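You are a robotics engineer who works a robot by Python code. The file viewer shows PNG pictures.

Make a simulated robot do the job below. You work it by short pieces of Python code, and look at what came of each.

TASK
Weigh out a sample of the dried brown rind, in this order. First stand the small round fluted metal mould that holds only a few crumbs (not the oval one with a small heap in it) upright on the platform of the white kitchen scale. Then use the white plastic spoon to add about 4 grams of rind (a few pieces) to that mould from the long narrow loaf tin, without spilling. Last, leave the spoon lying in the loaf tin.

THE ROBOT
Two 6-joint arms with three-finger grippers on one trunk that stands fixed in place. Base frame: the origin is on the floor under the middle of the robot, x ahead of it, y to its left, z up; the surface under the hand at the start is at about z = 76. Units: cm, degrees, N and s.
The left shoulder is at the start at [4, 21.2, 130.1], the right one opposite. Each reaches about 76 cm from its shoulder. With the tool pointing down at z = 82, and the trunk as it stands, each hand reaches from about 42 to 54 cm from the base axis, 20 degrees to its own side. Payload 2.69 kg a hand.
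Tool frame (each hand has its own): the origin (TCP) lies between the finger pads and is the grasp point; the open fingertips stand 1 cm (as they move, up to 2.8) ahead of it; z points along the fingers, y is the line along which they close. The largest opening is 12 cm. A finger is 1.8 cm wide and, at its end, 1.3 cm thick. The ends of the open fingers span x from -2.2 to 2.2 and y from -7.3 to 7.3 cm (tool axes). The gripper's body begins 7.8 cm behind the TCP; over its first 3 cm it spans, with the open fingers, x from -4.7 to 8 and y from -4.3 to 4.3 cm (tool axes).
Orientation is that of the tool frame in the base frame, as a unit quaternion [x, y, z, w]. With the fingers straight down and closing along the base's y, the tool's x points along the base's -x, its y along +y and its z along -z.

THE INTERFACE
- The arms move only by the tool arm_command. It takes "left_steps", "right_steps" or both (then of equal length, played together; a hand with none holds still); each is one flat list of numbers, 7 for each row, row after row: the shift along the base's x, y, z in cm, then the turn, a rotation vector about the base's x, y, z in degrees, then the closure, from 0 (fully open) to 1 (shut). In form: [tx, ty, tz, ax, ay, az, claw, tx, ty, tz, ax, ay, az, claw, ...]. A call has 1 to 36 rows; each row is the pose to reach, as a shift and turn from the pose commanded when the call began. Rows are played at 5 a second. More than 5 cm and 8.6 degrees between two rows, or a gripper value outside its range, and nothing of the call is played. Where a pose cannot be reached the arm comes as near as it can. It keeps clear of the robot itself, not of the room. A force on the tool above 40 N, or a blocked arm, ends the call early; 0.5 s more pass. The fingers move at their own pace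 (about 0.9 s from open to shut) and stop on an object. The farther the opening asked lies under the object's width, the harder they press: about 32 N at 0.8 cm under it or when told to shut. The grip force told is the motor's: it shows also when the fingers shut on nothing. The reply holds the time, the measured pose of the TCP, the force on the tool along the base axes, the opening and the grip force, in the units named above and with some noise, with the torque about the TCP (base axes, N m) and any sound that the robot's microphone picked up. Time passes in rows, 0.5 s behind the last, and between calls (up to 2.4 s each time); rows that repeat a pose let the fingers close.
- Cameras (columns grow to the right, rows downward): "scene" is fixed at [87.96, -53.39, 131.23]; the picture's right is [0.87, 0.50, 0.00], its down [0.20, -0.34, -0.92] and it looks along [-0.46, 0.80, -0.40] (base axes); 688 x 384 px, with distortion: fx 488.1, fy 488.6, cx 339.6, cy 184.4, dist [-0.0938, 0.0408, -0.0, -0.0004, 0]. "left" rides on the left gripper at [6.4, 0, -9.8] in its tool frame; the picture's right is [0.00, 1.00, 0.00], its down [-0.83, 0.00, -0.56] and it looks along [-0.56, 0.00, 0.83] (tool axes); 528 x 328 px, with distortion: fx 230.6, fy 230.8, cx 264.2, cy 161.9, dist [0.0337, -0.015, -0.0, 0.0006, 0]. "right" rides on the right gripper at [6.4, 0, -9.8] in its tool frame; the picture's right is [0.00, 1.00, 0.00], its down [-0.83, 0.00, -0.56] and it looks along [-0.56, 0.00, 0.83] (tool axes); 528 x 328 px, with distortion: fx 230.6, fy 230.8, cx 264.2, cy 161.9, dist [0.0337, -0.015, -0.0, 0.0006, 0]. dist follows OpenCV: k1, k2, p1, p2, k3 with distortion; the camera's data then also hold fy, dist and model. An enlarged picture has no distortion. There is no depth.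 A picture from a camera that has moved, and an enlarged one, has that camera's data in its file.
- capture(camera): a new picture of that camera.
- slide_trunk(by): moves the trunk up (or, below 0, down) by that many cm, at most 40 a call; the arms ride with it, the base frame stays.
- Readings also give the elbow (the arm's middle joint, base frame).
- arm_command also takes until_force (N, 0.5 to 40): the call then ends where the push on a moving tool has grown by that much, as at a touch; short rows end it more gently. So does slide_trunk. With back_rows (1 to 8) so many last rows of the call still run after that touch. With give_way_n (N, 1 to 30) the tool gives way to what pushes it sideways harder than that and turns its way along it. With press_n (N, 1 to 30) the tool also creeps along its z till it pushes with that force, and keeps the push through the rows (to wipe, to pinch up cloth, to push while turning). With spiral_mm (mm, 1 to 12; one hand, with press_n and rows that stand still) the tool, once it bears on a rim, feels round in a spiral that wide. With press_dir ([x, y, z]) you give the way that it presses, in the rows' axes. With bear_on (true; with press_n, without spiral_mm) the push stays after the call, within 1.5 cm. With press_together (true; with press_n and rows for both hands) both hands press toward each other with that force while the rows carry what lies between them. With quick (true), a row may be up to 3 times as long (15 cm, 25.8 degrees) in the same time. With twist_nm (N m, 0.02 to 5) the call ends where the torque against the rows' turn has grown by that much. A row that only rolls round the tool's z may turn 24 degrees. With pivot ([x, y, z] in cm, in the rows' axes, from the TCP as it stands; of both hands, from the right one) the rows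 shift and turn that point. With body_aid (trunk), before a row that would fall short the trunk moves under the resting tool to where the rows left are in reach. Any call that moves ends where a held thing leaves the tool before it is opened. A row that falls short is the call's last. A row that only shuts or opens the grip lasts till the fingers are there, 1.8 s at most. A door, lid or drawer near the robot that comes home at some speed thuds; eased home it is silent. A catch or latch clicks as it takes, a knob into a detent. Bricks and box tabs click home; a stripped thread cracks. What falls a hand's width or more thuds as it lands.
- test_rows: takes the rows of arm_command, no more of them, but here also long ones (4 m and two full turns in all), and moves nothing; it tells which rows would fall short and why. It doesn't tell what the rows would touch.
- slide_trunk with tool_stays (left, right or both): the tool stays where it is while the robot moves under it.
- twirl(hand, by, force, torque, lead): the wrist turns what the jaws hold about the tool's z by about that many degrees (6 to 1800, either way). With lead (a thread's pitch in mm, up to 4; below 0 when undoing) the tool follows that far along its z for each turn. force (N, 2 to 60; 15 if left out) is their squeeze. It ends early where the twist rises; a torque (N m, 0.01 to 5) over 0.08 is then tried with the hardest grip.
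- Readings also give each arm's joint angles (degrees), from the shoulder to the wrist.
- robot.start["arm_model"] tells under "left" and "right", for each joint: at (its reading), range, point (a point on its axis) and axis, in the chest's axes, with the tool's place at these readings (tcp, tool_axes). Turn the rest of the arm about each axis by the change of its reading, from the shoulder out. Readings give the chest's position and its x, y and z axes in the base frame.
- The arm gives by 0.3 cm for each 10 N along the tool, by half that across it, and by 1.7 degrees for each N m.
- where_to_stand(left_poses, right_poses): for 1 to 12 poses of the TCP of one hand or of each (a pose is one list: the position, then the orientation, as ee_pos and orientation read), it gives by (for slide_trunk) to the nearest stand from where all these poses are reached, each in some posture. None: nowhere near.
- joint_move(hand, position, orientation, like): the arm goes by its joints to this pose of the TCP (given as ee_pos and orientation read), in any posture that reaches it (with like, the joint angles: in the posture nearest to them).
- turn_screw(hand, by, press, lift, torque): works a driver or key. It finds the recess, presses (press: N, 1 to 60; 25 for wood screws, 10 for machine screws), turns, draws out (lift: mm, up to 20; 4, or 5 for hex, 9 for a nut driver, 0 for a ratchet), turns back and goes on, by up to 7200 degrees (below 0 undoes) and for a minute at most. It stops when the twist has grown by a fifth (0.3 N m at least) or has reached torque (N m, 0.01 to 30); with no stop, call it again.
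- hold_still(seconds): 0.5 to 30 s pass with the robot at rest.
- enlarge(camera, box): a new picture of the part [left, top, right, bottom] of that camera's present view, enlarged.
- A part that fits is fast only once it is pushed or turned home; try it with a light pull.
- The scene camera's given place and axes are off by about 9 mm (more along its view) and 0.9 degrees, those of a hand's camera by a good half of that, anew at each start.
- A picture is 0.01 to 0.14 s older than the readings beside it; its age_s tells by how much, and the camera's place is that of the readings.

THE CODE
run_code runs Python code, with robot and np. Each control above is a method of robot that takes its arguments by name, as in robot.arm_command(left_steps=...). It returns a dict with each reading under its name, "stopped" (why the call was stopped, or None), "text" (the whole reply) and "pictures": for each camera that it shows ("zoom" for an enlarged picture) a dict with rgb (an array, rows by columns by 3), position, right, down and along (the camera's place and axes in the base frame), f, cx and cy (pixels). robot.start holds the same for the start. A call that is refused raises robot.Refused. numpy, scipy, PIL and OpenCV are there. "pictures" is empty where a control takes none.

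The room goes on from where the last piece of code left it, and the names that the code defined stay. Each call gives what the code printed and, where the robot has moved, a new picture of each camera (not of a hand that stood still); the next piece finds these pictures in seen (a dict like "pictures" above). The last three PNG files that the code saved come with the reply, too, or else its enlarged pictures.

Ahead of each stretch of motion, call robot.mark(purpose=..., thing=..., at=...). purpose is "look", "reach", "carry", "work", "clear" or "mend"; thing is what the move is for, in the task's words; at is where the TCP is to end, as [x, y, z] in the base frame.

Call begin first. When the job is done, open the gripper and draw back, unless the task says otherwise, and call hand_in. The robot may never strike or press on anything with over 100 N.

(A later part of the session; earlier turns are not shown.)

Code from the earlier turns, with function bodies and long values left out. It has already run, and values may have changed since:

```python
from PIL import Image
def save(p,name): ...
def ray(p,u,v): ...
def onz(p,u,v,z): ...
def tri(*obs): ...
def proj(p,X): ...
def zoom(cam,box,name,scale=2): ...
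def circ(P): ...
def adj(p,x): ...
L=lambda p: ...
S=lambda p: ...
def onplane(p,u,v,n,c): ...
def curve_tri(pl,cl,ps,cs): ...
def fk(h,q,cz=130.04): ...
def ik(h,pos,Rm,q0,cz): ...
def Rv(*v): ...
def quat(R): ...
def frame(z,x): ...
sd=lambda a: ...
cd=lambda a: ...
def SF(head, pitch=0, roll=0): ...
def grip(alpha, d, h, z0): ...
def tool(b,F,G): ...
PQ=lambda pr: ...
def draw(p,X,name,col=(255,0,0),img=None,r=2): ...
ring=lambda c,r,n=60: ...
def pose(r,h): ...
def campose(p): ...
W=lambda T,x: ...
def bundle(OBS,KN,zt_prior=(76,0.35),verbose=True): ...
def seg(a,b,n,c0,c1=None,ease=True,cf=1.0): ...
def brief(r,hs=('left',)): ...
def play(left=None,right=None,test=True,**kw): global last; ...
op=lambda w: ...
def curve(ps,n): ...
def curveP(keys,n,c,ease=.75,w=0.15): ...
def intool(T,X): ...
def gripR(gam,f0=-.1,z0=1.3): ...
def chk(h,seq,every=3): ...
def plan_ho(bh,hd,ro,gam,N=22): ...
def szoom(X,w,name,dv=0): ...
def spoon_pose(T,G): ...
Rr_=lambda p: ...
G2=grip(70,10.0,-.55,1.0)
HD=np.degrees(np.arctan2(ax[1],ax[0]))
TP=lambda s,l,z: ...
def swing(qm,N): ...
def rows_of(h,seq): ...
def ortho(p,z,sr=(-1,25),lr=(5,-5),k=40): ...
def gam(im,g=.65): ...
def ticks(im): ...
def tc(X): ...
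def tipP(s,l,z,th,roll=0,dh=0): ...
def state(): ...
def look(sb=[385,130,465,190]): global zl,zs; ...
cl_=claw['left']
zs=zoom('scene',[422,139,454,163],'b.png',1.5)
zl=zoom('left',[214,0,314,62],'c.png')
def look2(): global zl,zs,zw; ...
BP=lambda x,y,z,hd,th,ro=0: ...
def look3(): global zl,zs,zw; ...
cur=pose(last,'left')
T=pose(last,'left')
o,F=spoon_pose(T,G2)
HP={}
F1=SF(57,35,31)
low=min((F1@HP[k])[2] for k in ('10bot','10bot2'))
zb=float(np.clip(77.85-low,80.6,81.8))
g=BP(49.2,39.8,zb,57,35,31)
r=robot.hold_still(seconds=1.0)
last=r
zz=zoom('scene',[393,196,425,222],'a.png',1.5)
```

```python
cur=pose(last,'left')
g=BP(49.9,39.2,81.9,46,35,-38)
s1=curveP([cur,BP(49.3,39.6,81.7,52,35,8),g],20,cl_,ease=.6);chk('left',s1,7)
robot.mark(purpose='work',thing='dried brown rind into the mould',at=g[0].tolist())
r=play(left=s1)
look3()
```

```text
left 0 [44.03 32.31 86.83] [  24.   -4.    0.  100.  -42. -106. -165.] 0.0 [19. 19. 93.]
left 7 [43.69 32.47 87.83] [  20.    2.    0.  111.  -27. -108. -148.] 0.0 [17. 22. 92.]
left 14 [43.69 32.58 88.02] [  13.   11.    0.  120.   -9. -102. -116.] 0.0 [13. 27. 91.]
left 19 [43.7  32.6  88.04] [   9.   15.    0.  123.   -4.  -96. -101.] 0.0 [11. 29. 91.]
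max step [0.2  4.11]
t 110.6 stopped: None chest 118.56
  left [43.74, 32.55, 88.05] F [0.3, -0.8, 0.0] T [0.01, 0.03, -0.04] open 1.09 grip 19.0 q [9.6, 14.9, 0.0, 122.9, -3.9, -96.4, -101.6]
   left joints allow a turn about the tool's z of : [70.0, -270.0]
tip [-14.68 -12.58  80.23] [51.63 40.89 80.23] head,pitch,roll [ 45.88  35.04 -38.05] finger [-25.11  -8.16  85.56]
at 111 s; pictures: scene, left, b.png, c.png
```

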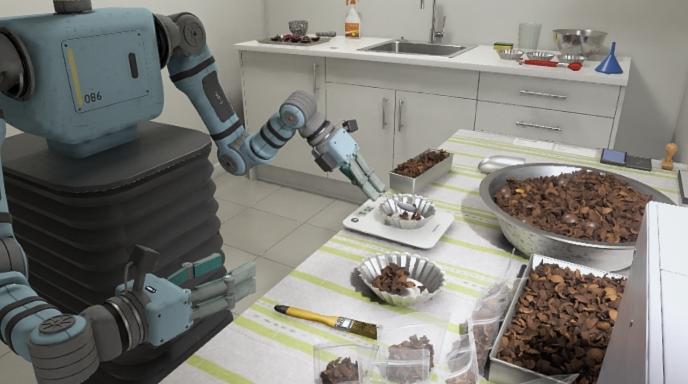

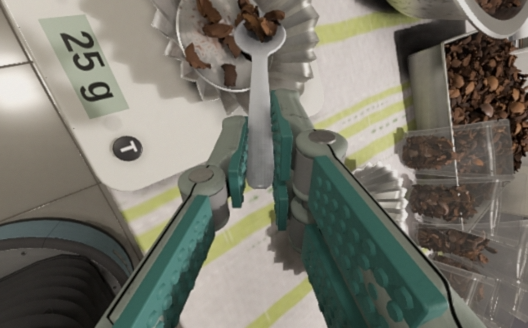

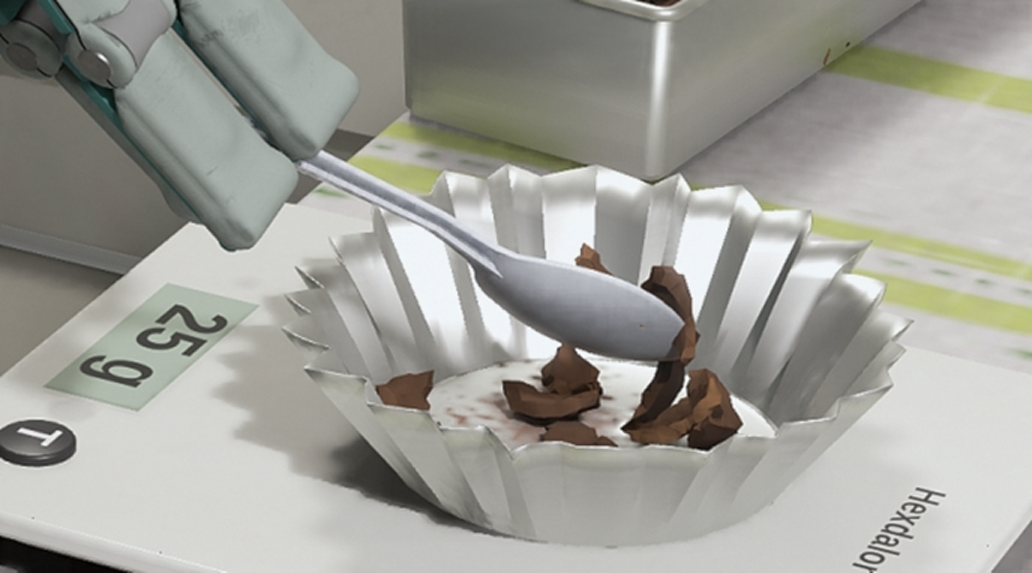

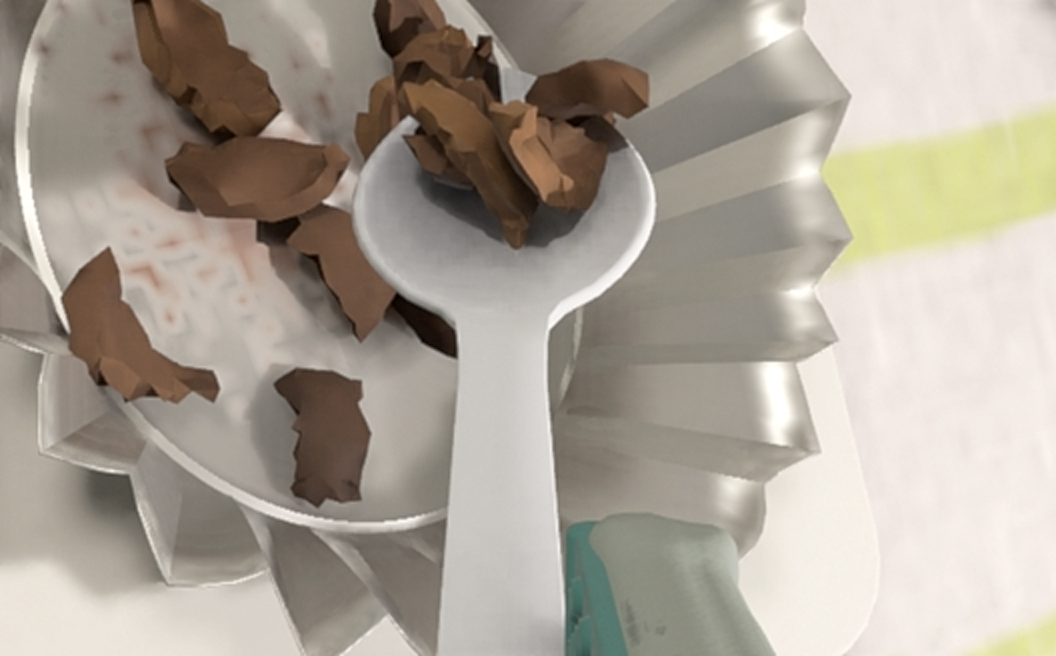

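```python
cur=pose(last,'left')
g=BP(49.9,39.0,81.9,45,36,-64)
r=play(left=seg(cur,g,12,cl_))
look3()
```

```text
t 113.4 stopped: None chest 118.56
  left [43.74, 32.53, 88.28] F [0.3, 0.9, -0.5] T [-0.05, -0.03, -0.01] open 1.09 grip 19.4 q [2.8, 18.6, 0.0, 125.9, -1.3, -84.7, -73.5]
   left joints allow a turn about the tool's z of : [90.0, -240.0]
tip [-14.85 -12.5   80.21] [51.53 40.73 80.21] head,pitch,roll [ 45.4   35.96 -63.66] finger [-24.88  -8.99  86.85]
at 114 s; pictures: scene, left, b.png, c.png
```

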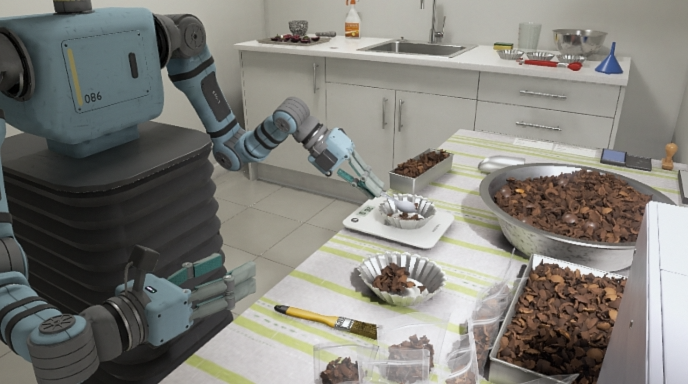

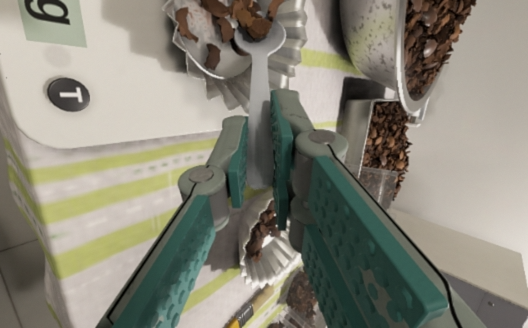

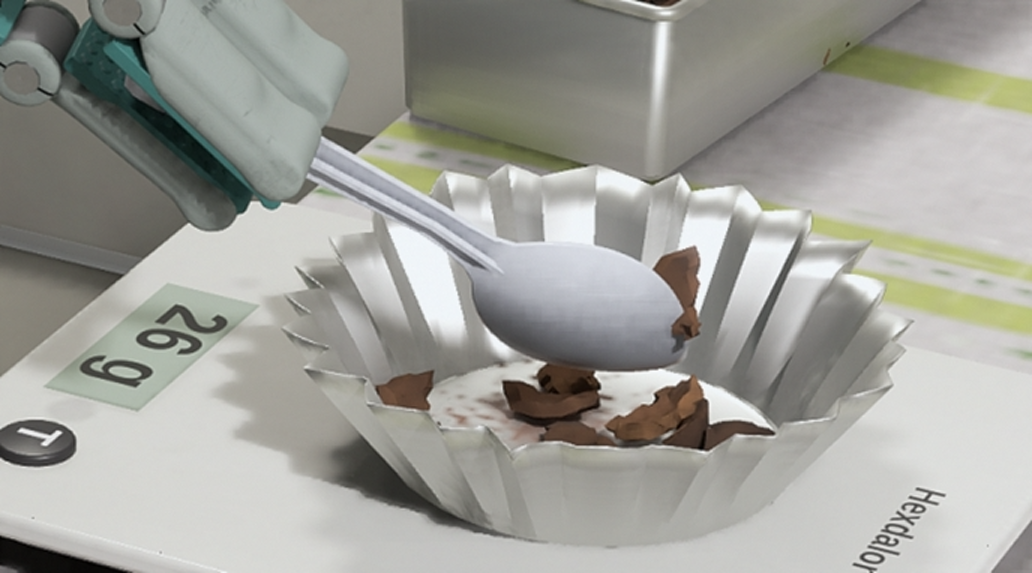

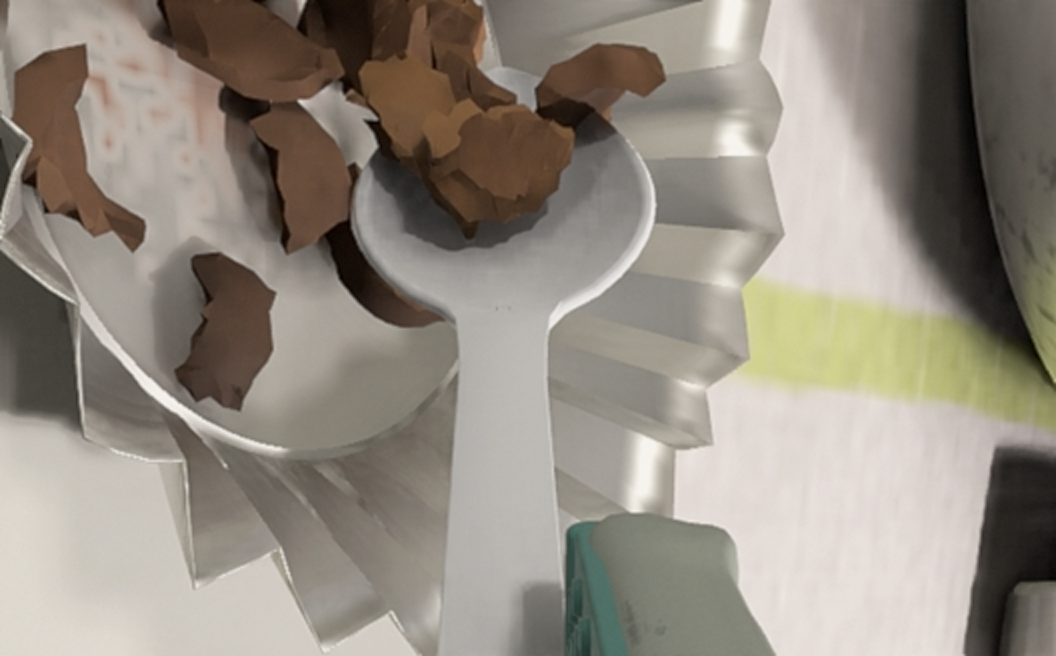

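```python
cur=pose(last,'left')
g=BP(49.6,38.8,82.0,45,36,-90)
r=play(left=seg(cur,g,12,cl_))
look3()
```

```text
t 118.0 stopped: None chest 118.56
  left [43.42, 32.52, 88.4] F [0.5, 0.0, 0.4] T [0.03, 0.03, 0.01] open 1.09 grip 19.1 q [-3.8, 16.1, 0.0, 127.2, -8.8, -72.1, -47.9]
   left joints allow a turn about the tool's z of : [120.0, -220.0]
tip [-14.97 -12.16  80.23] [51.18 40.65 80.23] head,pitch,roll [ 45.14  36.02 -89.66] finger [-24.21  -9.08  88.12]
at 119 s; pictures: scene, left, b.png, c.png
```

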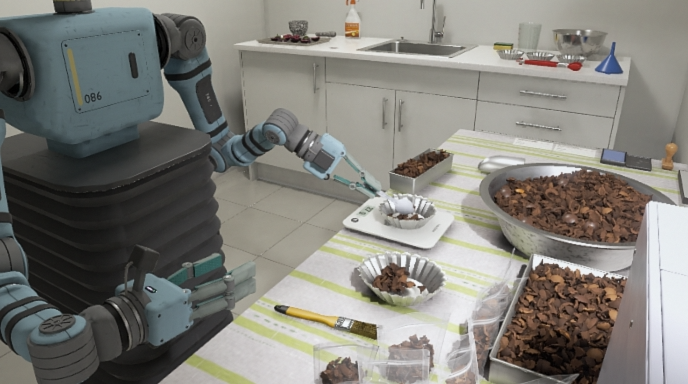

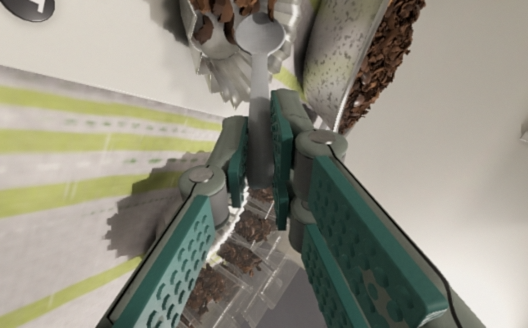

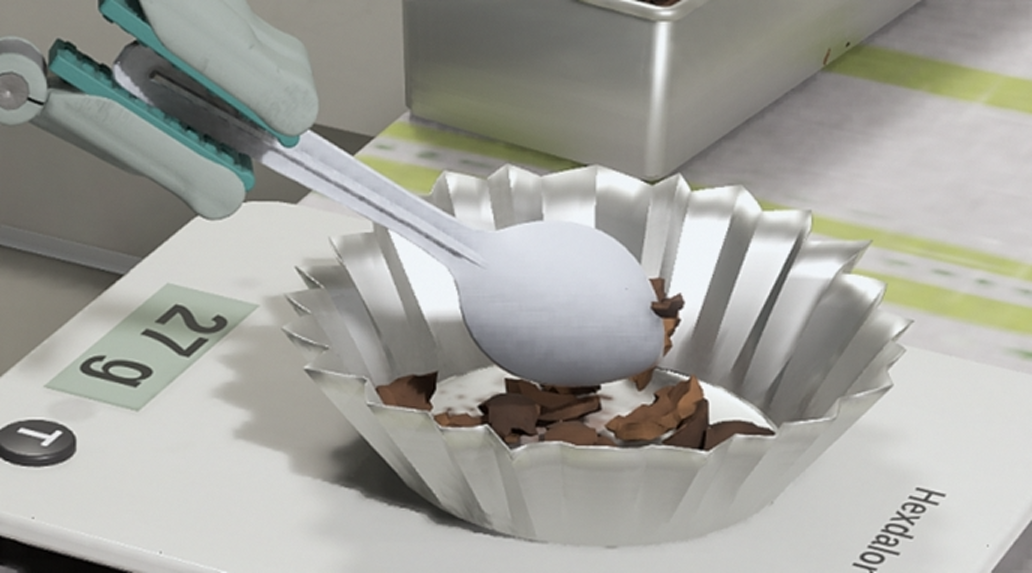

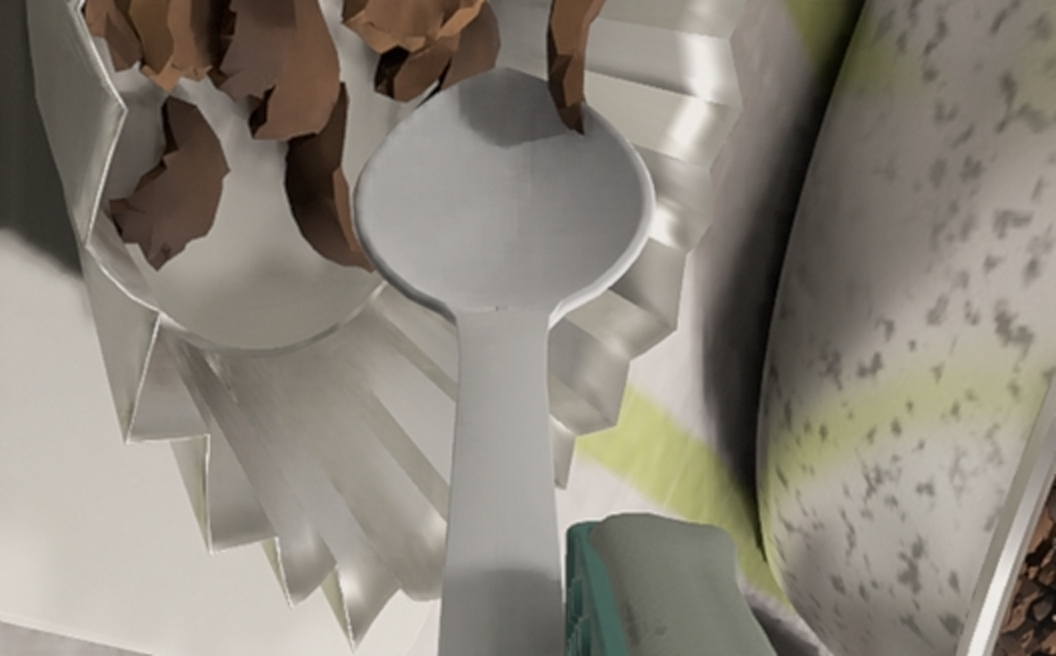

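```python
cur=pose(last,'left')
g=BP(49.3,40.3,84.3,48,10,-15)
robot.mark(purpose='carry',thing='white plastic spoon',at=tipP(18.5,0,80.5,20)[0].tolist())
s1=curveP([cur,BP(49.5,39.3,83.2,46,18,-62),g],20,cl_,ease=.6);chk('left',s1,7)
r=play(left=s1)
look3()
```

```text
left 0 [43.34 32.44 88.25] [ -4.  15.   0. 127. -10. -71. -50.] 0.0 [ 5. 29. 90.]
left 7 [42.45 31.69 86.61] [-10.   6.   0. 124. -24. -59. -74.] 0.0 [ 2. 24. 89.]
left 14 [42.15 31.85 86.07] [  -7.   -1.    0.  121.  -35.  -61. -107.] 0.0 [ 3. 21. 89.]
left 19 [42.11 32.23 86.  ] [  -3.   -5.    0.  118.  -43.  -66. -124.] 0.0 [ 5. 19. 89.]
max step [0.33 5.09]
t 122.9 stopped: None chest 118.56
  left [42.25, 32.12, 86.1] F [0.2, -0.2, 0.2] T [-0.02, 0.02, 0.01] open 1.09 grip 19.7 q [-3.1, -5.8, 0.0, 118.2, -43.4, -66.2, -123.8]
   left joints allow a turn about the tool's z of : [40.0, -290.0]
tip [-13.23 -12.12  83.88] [51.34 42.39 83.88] head,pitch,roll [ 48.21  10.14 -15.3 ] finger [-24.42  -6.53  83.18]
at 124 s; pictures: scene, left, b.png, c.png
```

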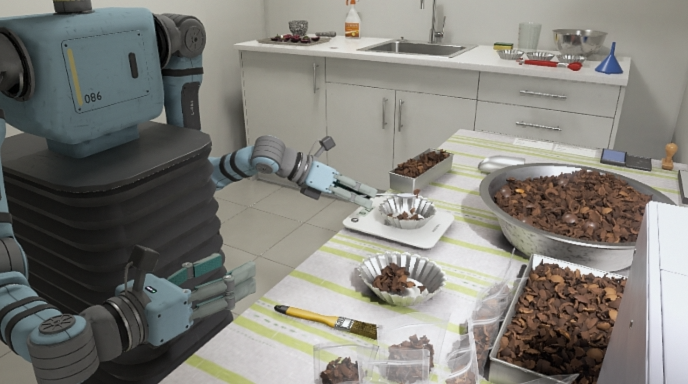

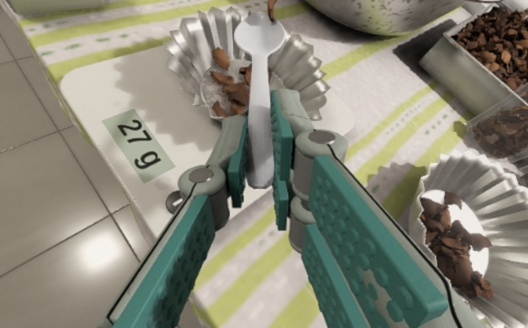

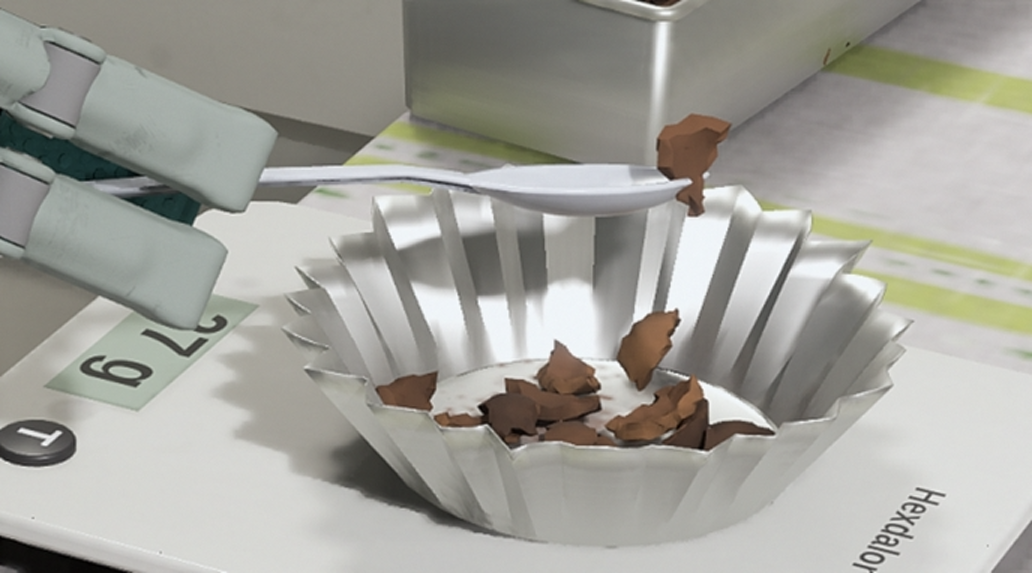

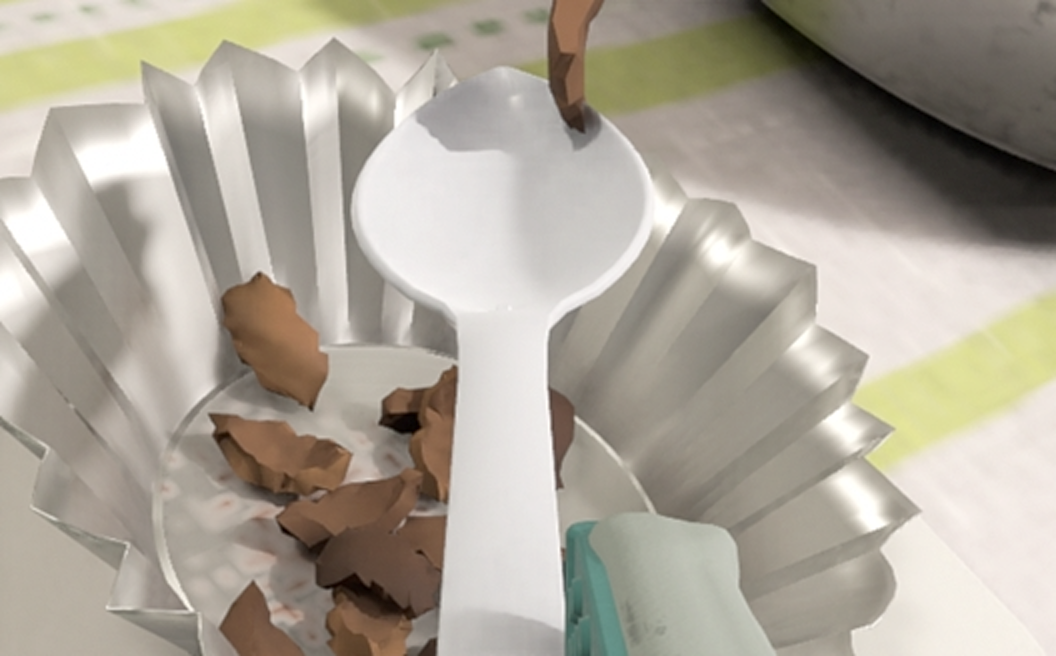

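```python
cur=pose(last,'left')
keys=[cur,BP(48.3,43.5,85.8,50,11,-15),BP(44.4,53,86,58,12,-15),BP(41.8,62,86,71,14,-12),tipP(17.5,0,84.0,19,-3)]
s1=curveP(keys,26,cl_,ease=.9);chk('left',s1,9)
robot.mark(purpose='carry',thing='white plastic spoon',at=tipP(18,0,79.8,26)[0].tolist())
r=play(left=s1)
zl=zoom('left',[164,0,364,130],'c.png');Image.fromarray(gam(zl['rgb'],.7)).save('c.png')
zs=zoom('scene',[390,130,460,180],'b.png',1.5);Image.fromarray(gam(zs['rgb'],.75)).save('b.png')
zw=zoom('scene',[335,135,485,250],'a.png',1.5);state()
```

```text
left 0 [42.2  32.32 86.24] [  -3.   -5.    0.  119.  -43.  -67. -124.] 0.0 [ 5. 19. 89.]
left 9 [39.17 41.64 88.  ] [  -4.   19.    0.  123.  -28.  -82. -111.] 0.0 [ 5. 31. 91.]
left 18 [39.02 55.87 88.44] [  8.  39.   0. 100. -13. -91. -99.] 0.0 [10. 40. 97.]
left 25 [41.43 61.23 88.3 ] [  24.   38.    0.   78.  -12.  -87. -107.] 0.0 [16. 39. 99.]
max step [1.7  2.94]
t 130.1 stopped: None chest 118.56
  left [41.46, 61.08, 88.31] F [1.2, -0.1, -0.5] T [-0.01, 0.0, 0.01] open 1.09 grip 19.3 q [23.1, 38.7, 0.0, 78.4, -12.3, -86.7, -107.1]
   left joints allow a turn about the tool's z of : [60.0, -280.0]
tip [17.36 -0.17 84.05] [43.16 74.19 84.05] head,pitch,roll [82.55 18.86 -3.11] finger [ 4.91 -1.23 84.93]
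at 130 s; pictures: scene, left, c.png, b.png, a.png
```

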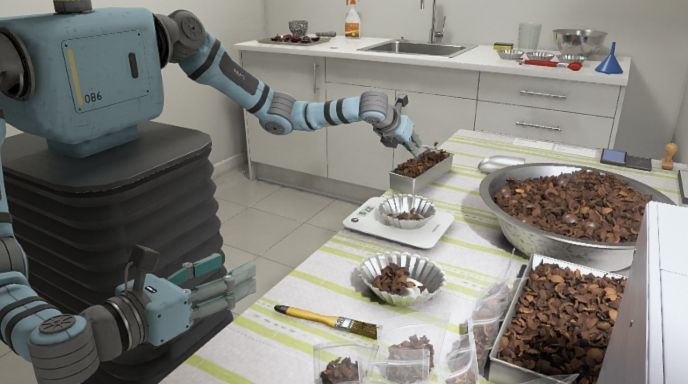

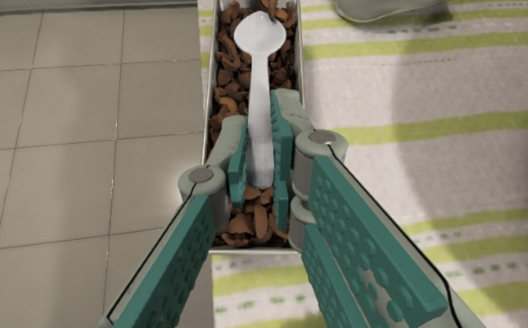

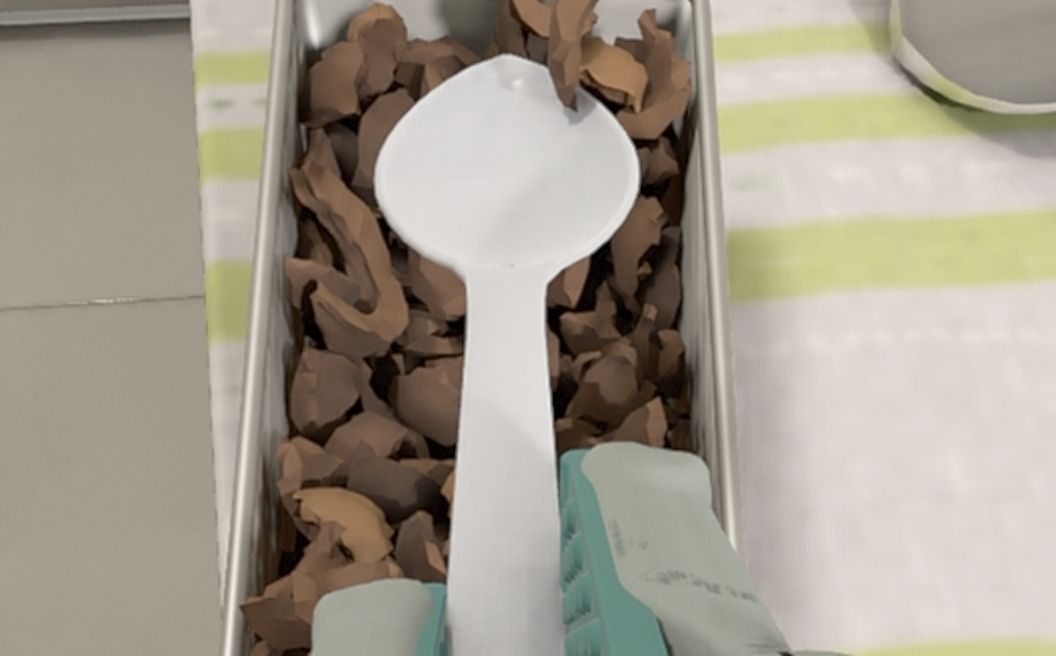

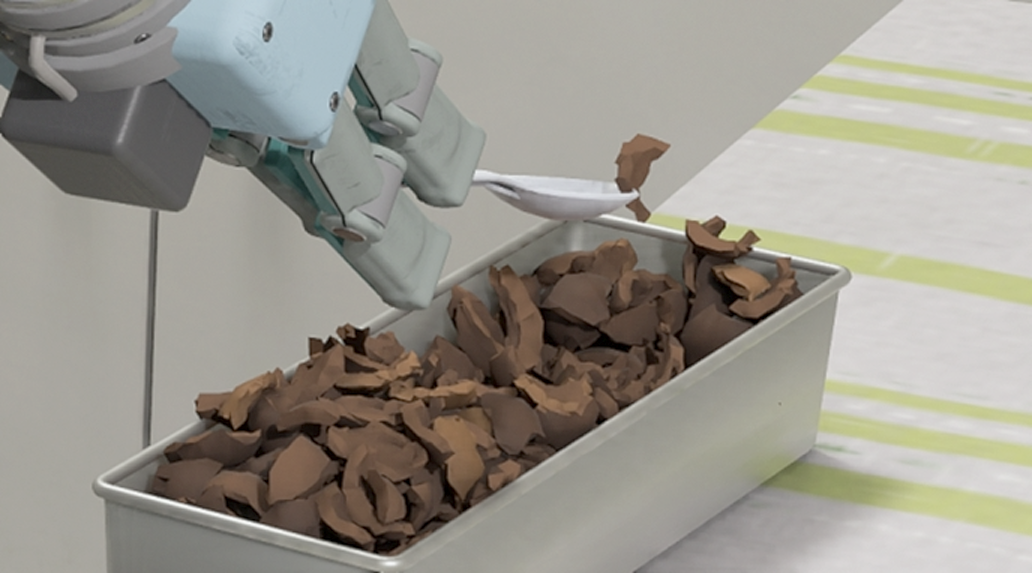

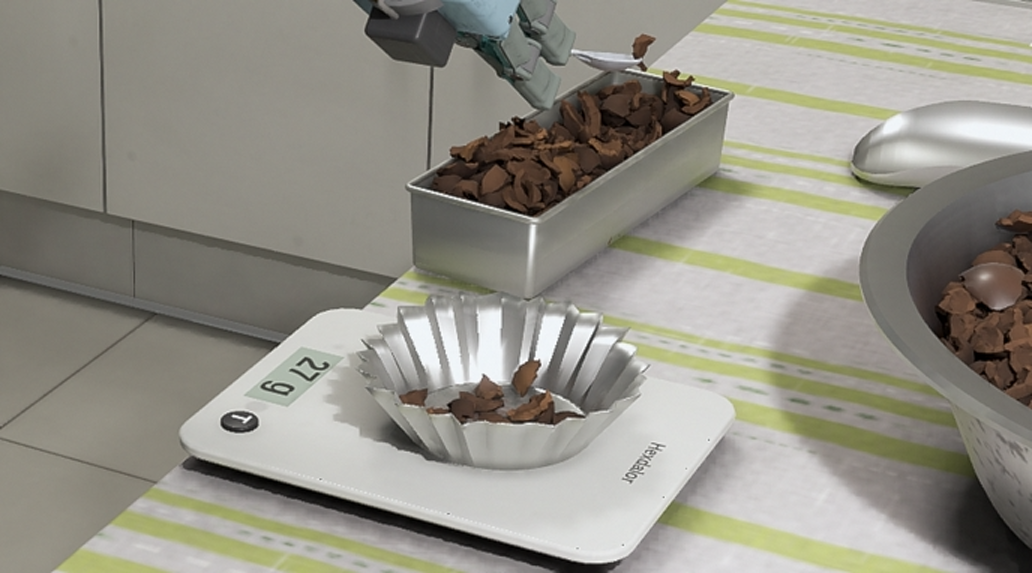

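```python
cur=pose(last,'left')
g=tipP(17.8,-.3,79.4,26,0,-1)
r=play(left=seg(cur,g,12,cl_),until_force=3)
zl=zoom('left',[164,0,364,130],'c.png');Image.fromarray(gam(zl['rgb'],.7)).save('c.png')
zs=zoom('scene',[388,138,458,184],'b.png',1.5);Image.fromarray(gam(zs['rgb'],.75)).save('b.png');state()
```

```text
t 132.8 stopped: None chest 118.56
  left [41.57, 62.27, 85.24] F [0.7, -0.8, 0.4] T [0.02, -0.02, -0.02] open 1.09 grip 19.5 q [27.0, 39.2, 0.0, 67.8, -5.9, -82.3, -112.0]
   left joints allow a turn about the tool's z of : [60.0, -280.0]
tip [17.92 -0.12 79.35] [43.18 74.75 79.35] head,pitch,roll [82.66 26.05  0.23] finger [ 5.65 -1.02 81.73]
at 134 s; pictures: scene, left, c.png, b.png
```

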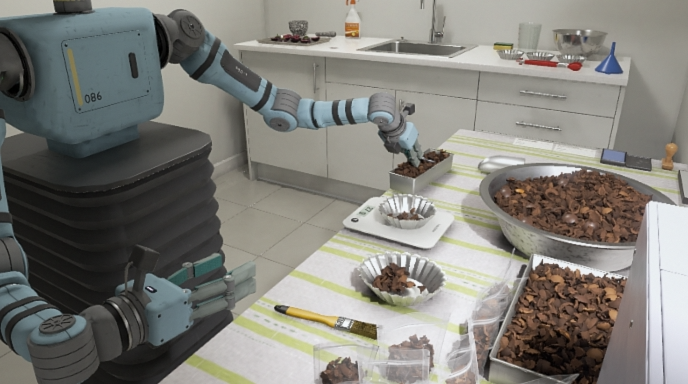

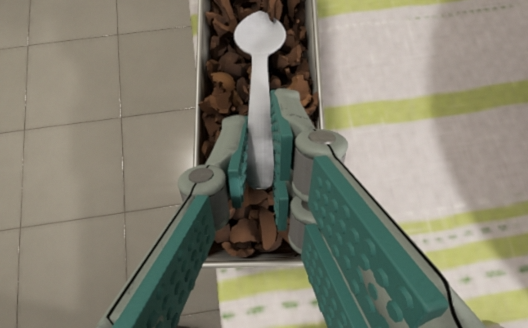

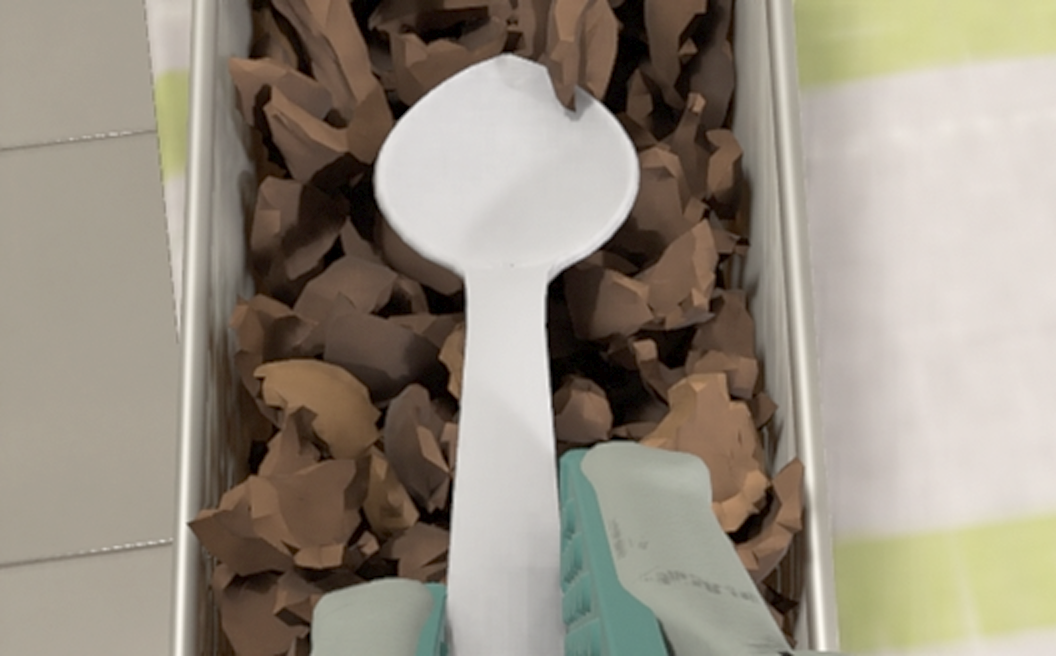

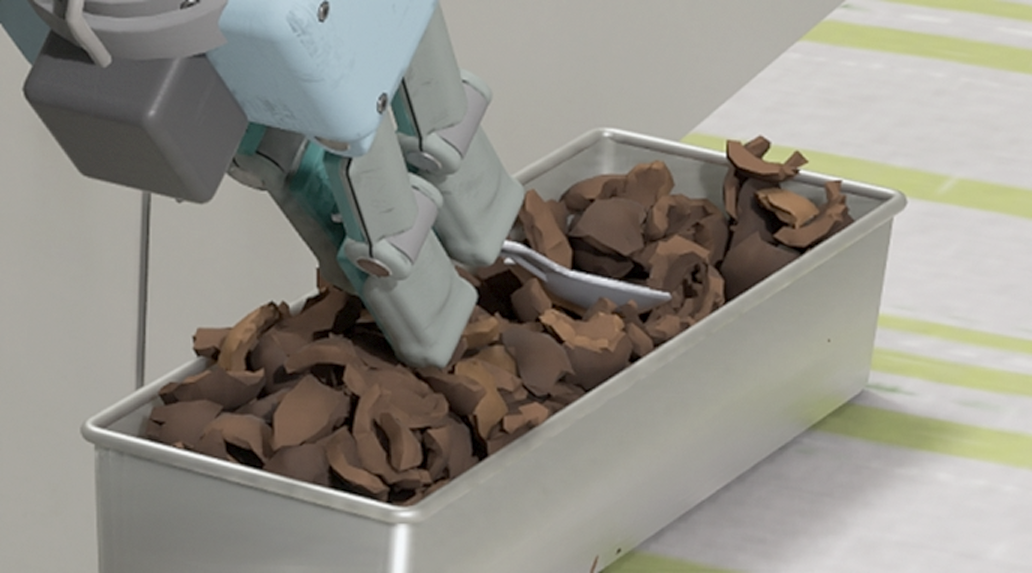

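```python
cur=pose(last,'left')
robot.mark(purpose='clear',thing='white plastic spoon',at=[39.5,54,95])
r=play(left=[(cur[0]+[0,0,d],cur[1],op(w)) for d,w in ((0,1.1),(0.05,1.6),(.15,2.1),(.25,2.4),(.25,2.4))])
zl=zoom('left',[144,0,384,290],'c.png');Image.fromarray(gam(zl['rgb'],.7)).save('c.png')
zs=zoom('scene',[388,138,458,184],'b.png',1.5);Image.fromarray(gam(zs['rgb'],.75)).save('b.png')
```

```text
t 135.6 stopped: None chest 118.56
  left [41.5, 62.39, 85.42] F [0.2, 0.3, -0.7] T [-0.01, -0.04, 0.01] open 2.41 grip 0.2 q [27.0, 39.4, 0.0, 67.9, -5.7, -82.4, -112.1]
   left joints allow a turn about the tool's z of : [60.0, -280.0]
at 137 s; pictures: scene, left, c.png, b.png
```

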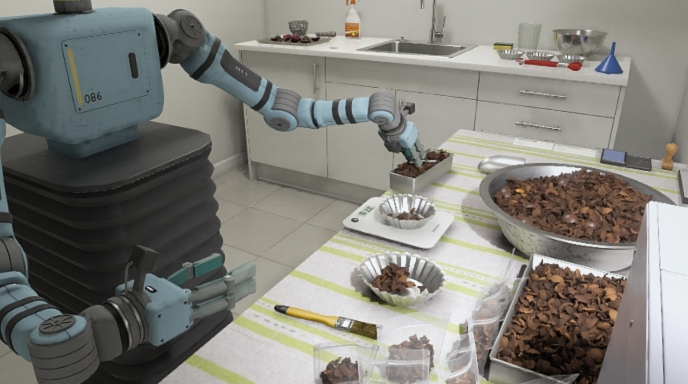

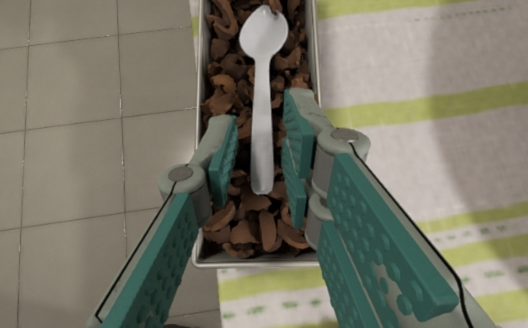

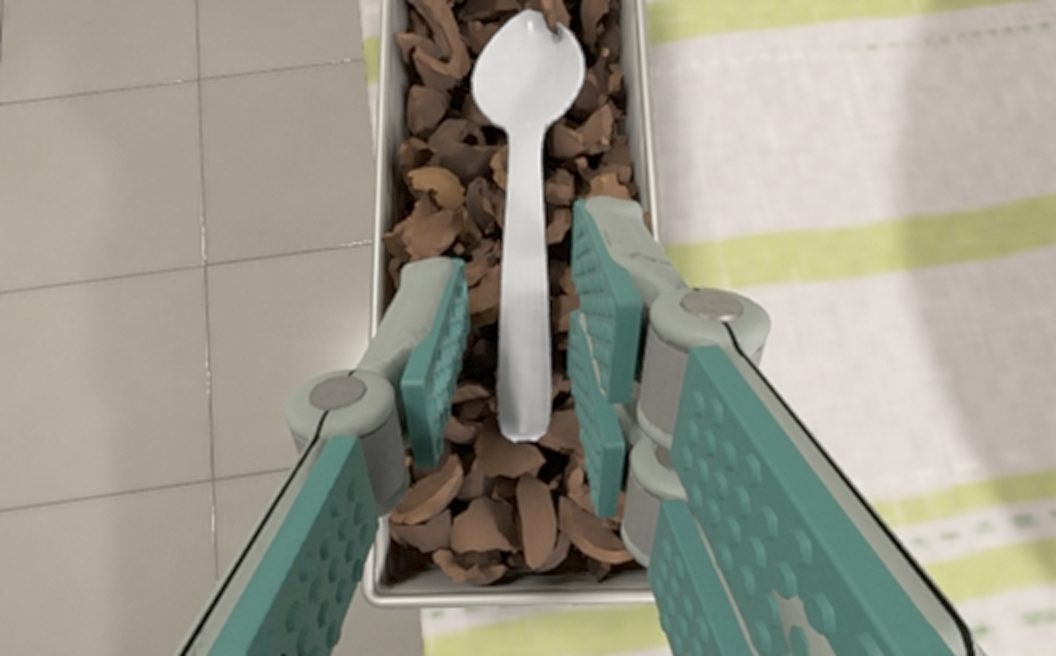

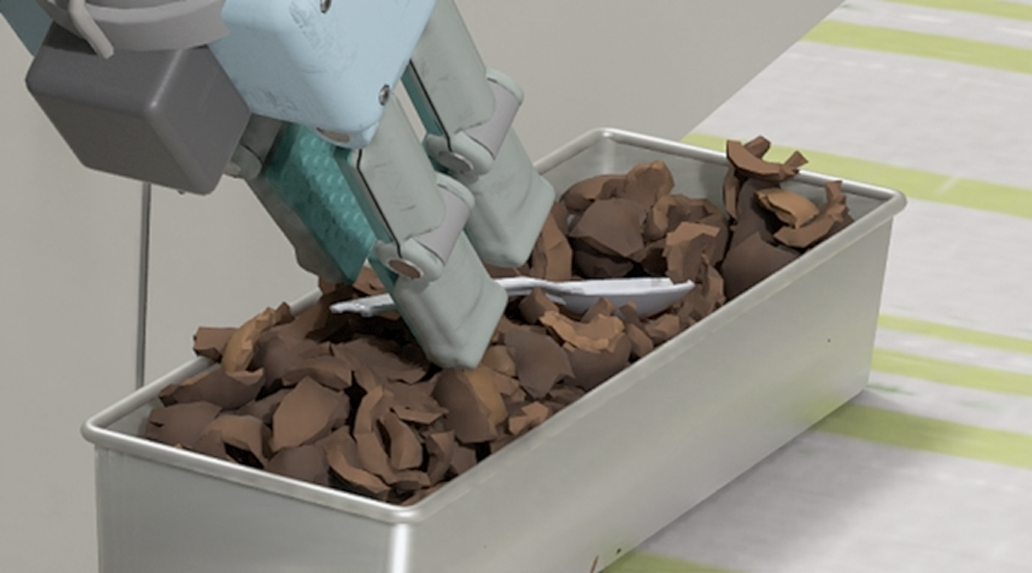

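```python
cur=pose(last,'left');cr=pose(last,'right')
endp=(np.array([39.5,55,98.]),(SF(HD,14)@G2[1]))
s1=curveP([cur,(cur[0]+[-.1,-.6,4],cur[1]),endp],14,0)
s1=[(p,R,op(2.4)*float(np.clip((12-i)/6,0,1))) for i,(p,R,c) in enumerate(s1)]
s2=[(cr[0],cr[1],op(6)*float(np.clip((12-i)/6,0,1))) for i in range(14)]
robot.mark(purpose='clear',thing='white plastic spoon',at=endp[0].tolist())
r=play(left=s1,right=s2)
zl=zoom('left',[154,0,374,220],'c.png');Image.fromarray(gam(zl['rgb'],.8)).save('c.png')
zs=zoom('scene',[378,138,473,200],'b.png',1.5)
zw=zoom('scene',[320,160,500,275],'a.png',1.5)
```

```text
t 140.6 stopped: None chest 118.56
  left [39.51, 54.96, 98.0] F [0.2, -0.1, 0.3] T [0.0, -0.01, 0.0] open 11.96 grip 0.2 q [25.0, 36.1, 0.0, 103.3, -21.1, -110.7, -119.3]
  right [44.07, -12.2, 92.18] F [0.3, -0.4, -0.4] T [-0.01, -0.03, -0.02] open 12.01 grip 0.0 q [24.3, 18.8, 0.0, 71.1, 101.7, -90.8, 96.3]
   left joints allow a turn about the tool's z of : [50.0, -290.0]
   right joints allow a turn about the tool's z of : [70.0, -260.0]
at 141 s; pictures: scene, right, left, c.png, b.png, a.png
```

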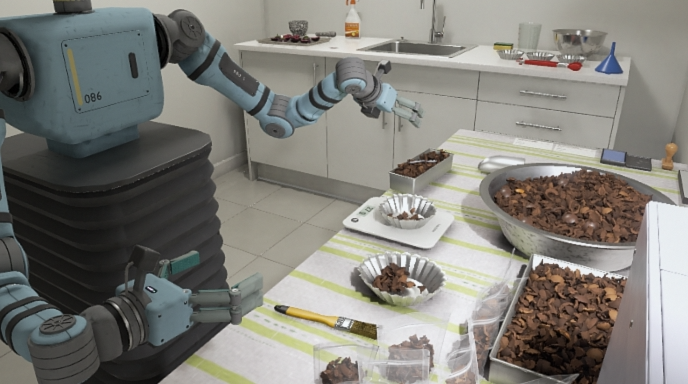

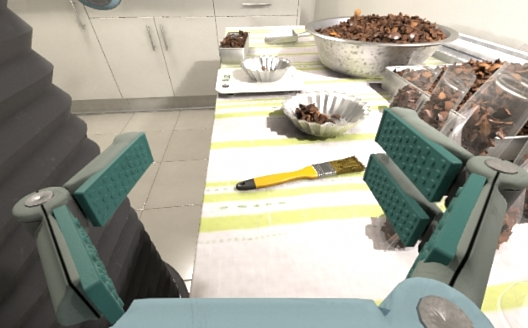

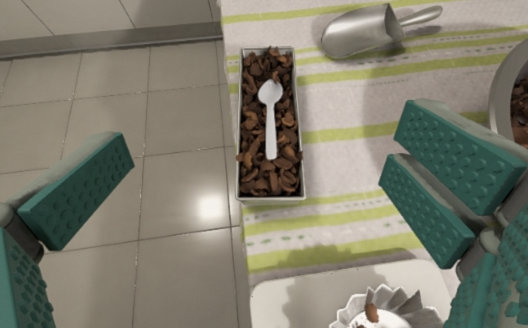

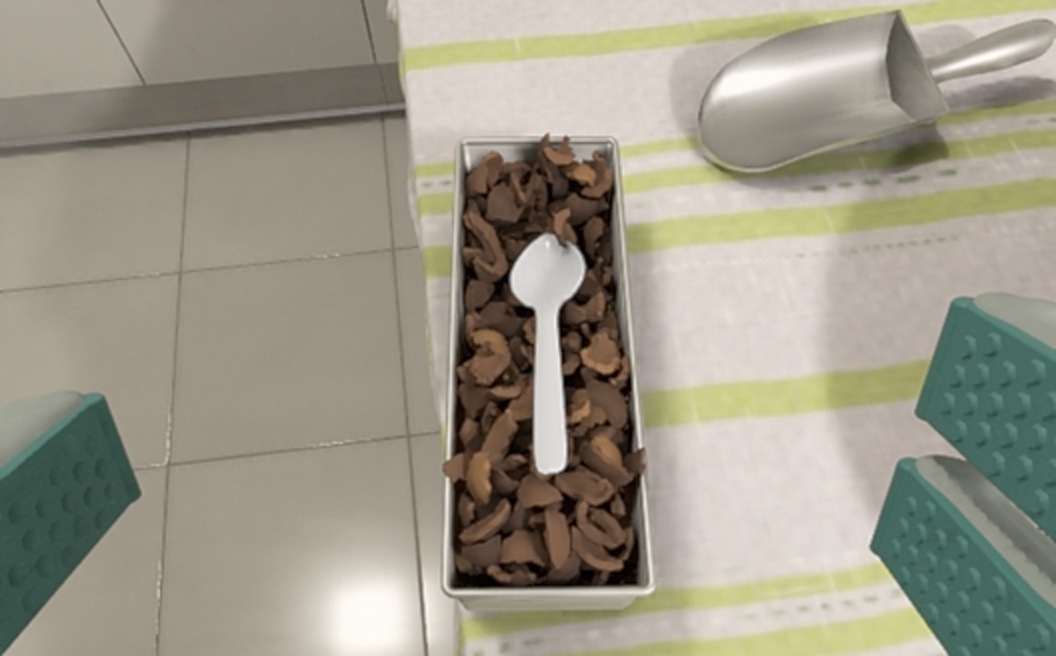

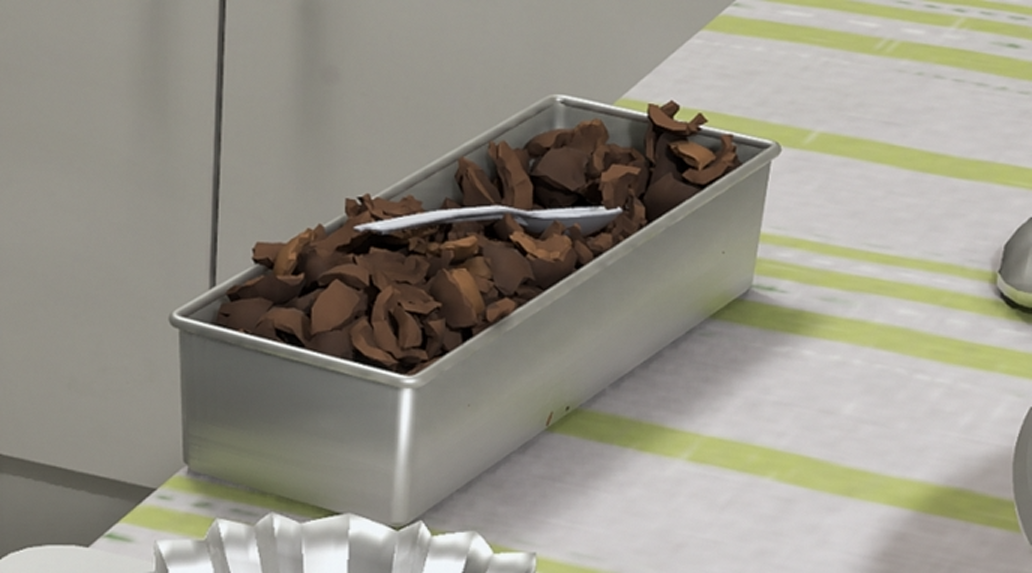

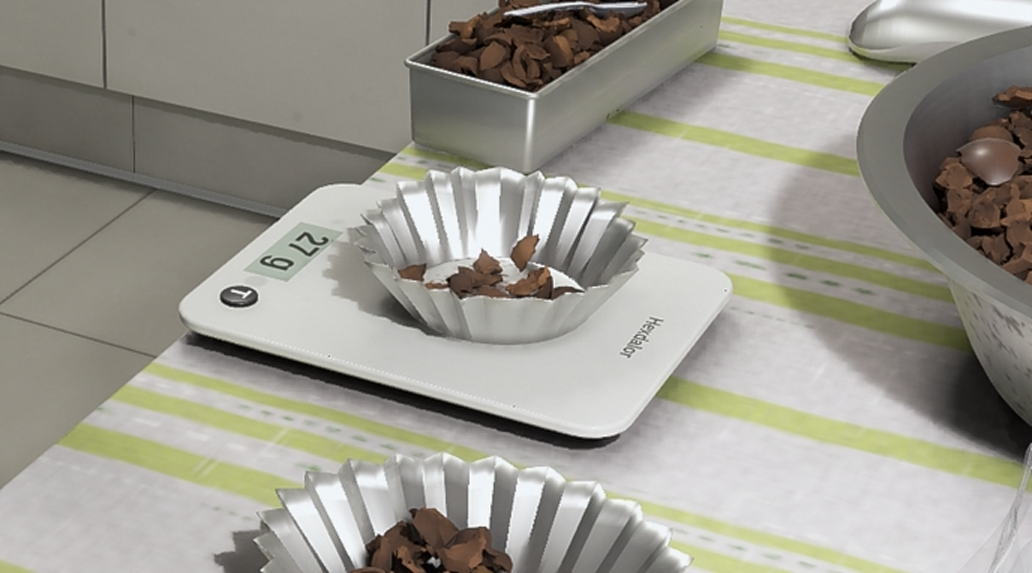

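Request:
hand_in()

```text
Handed in.
```

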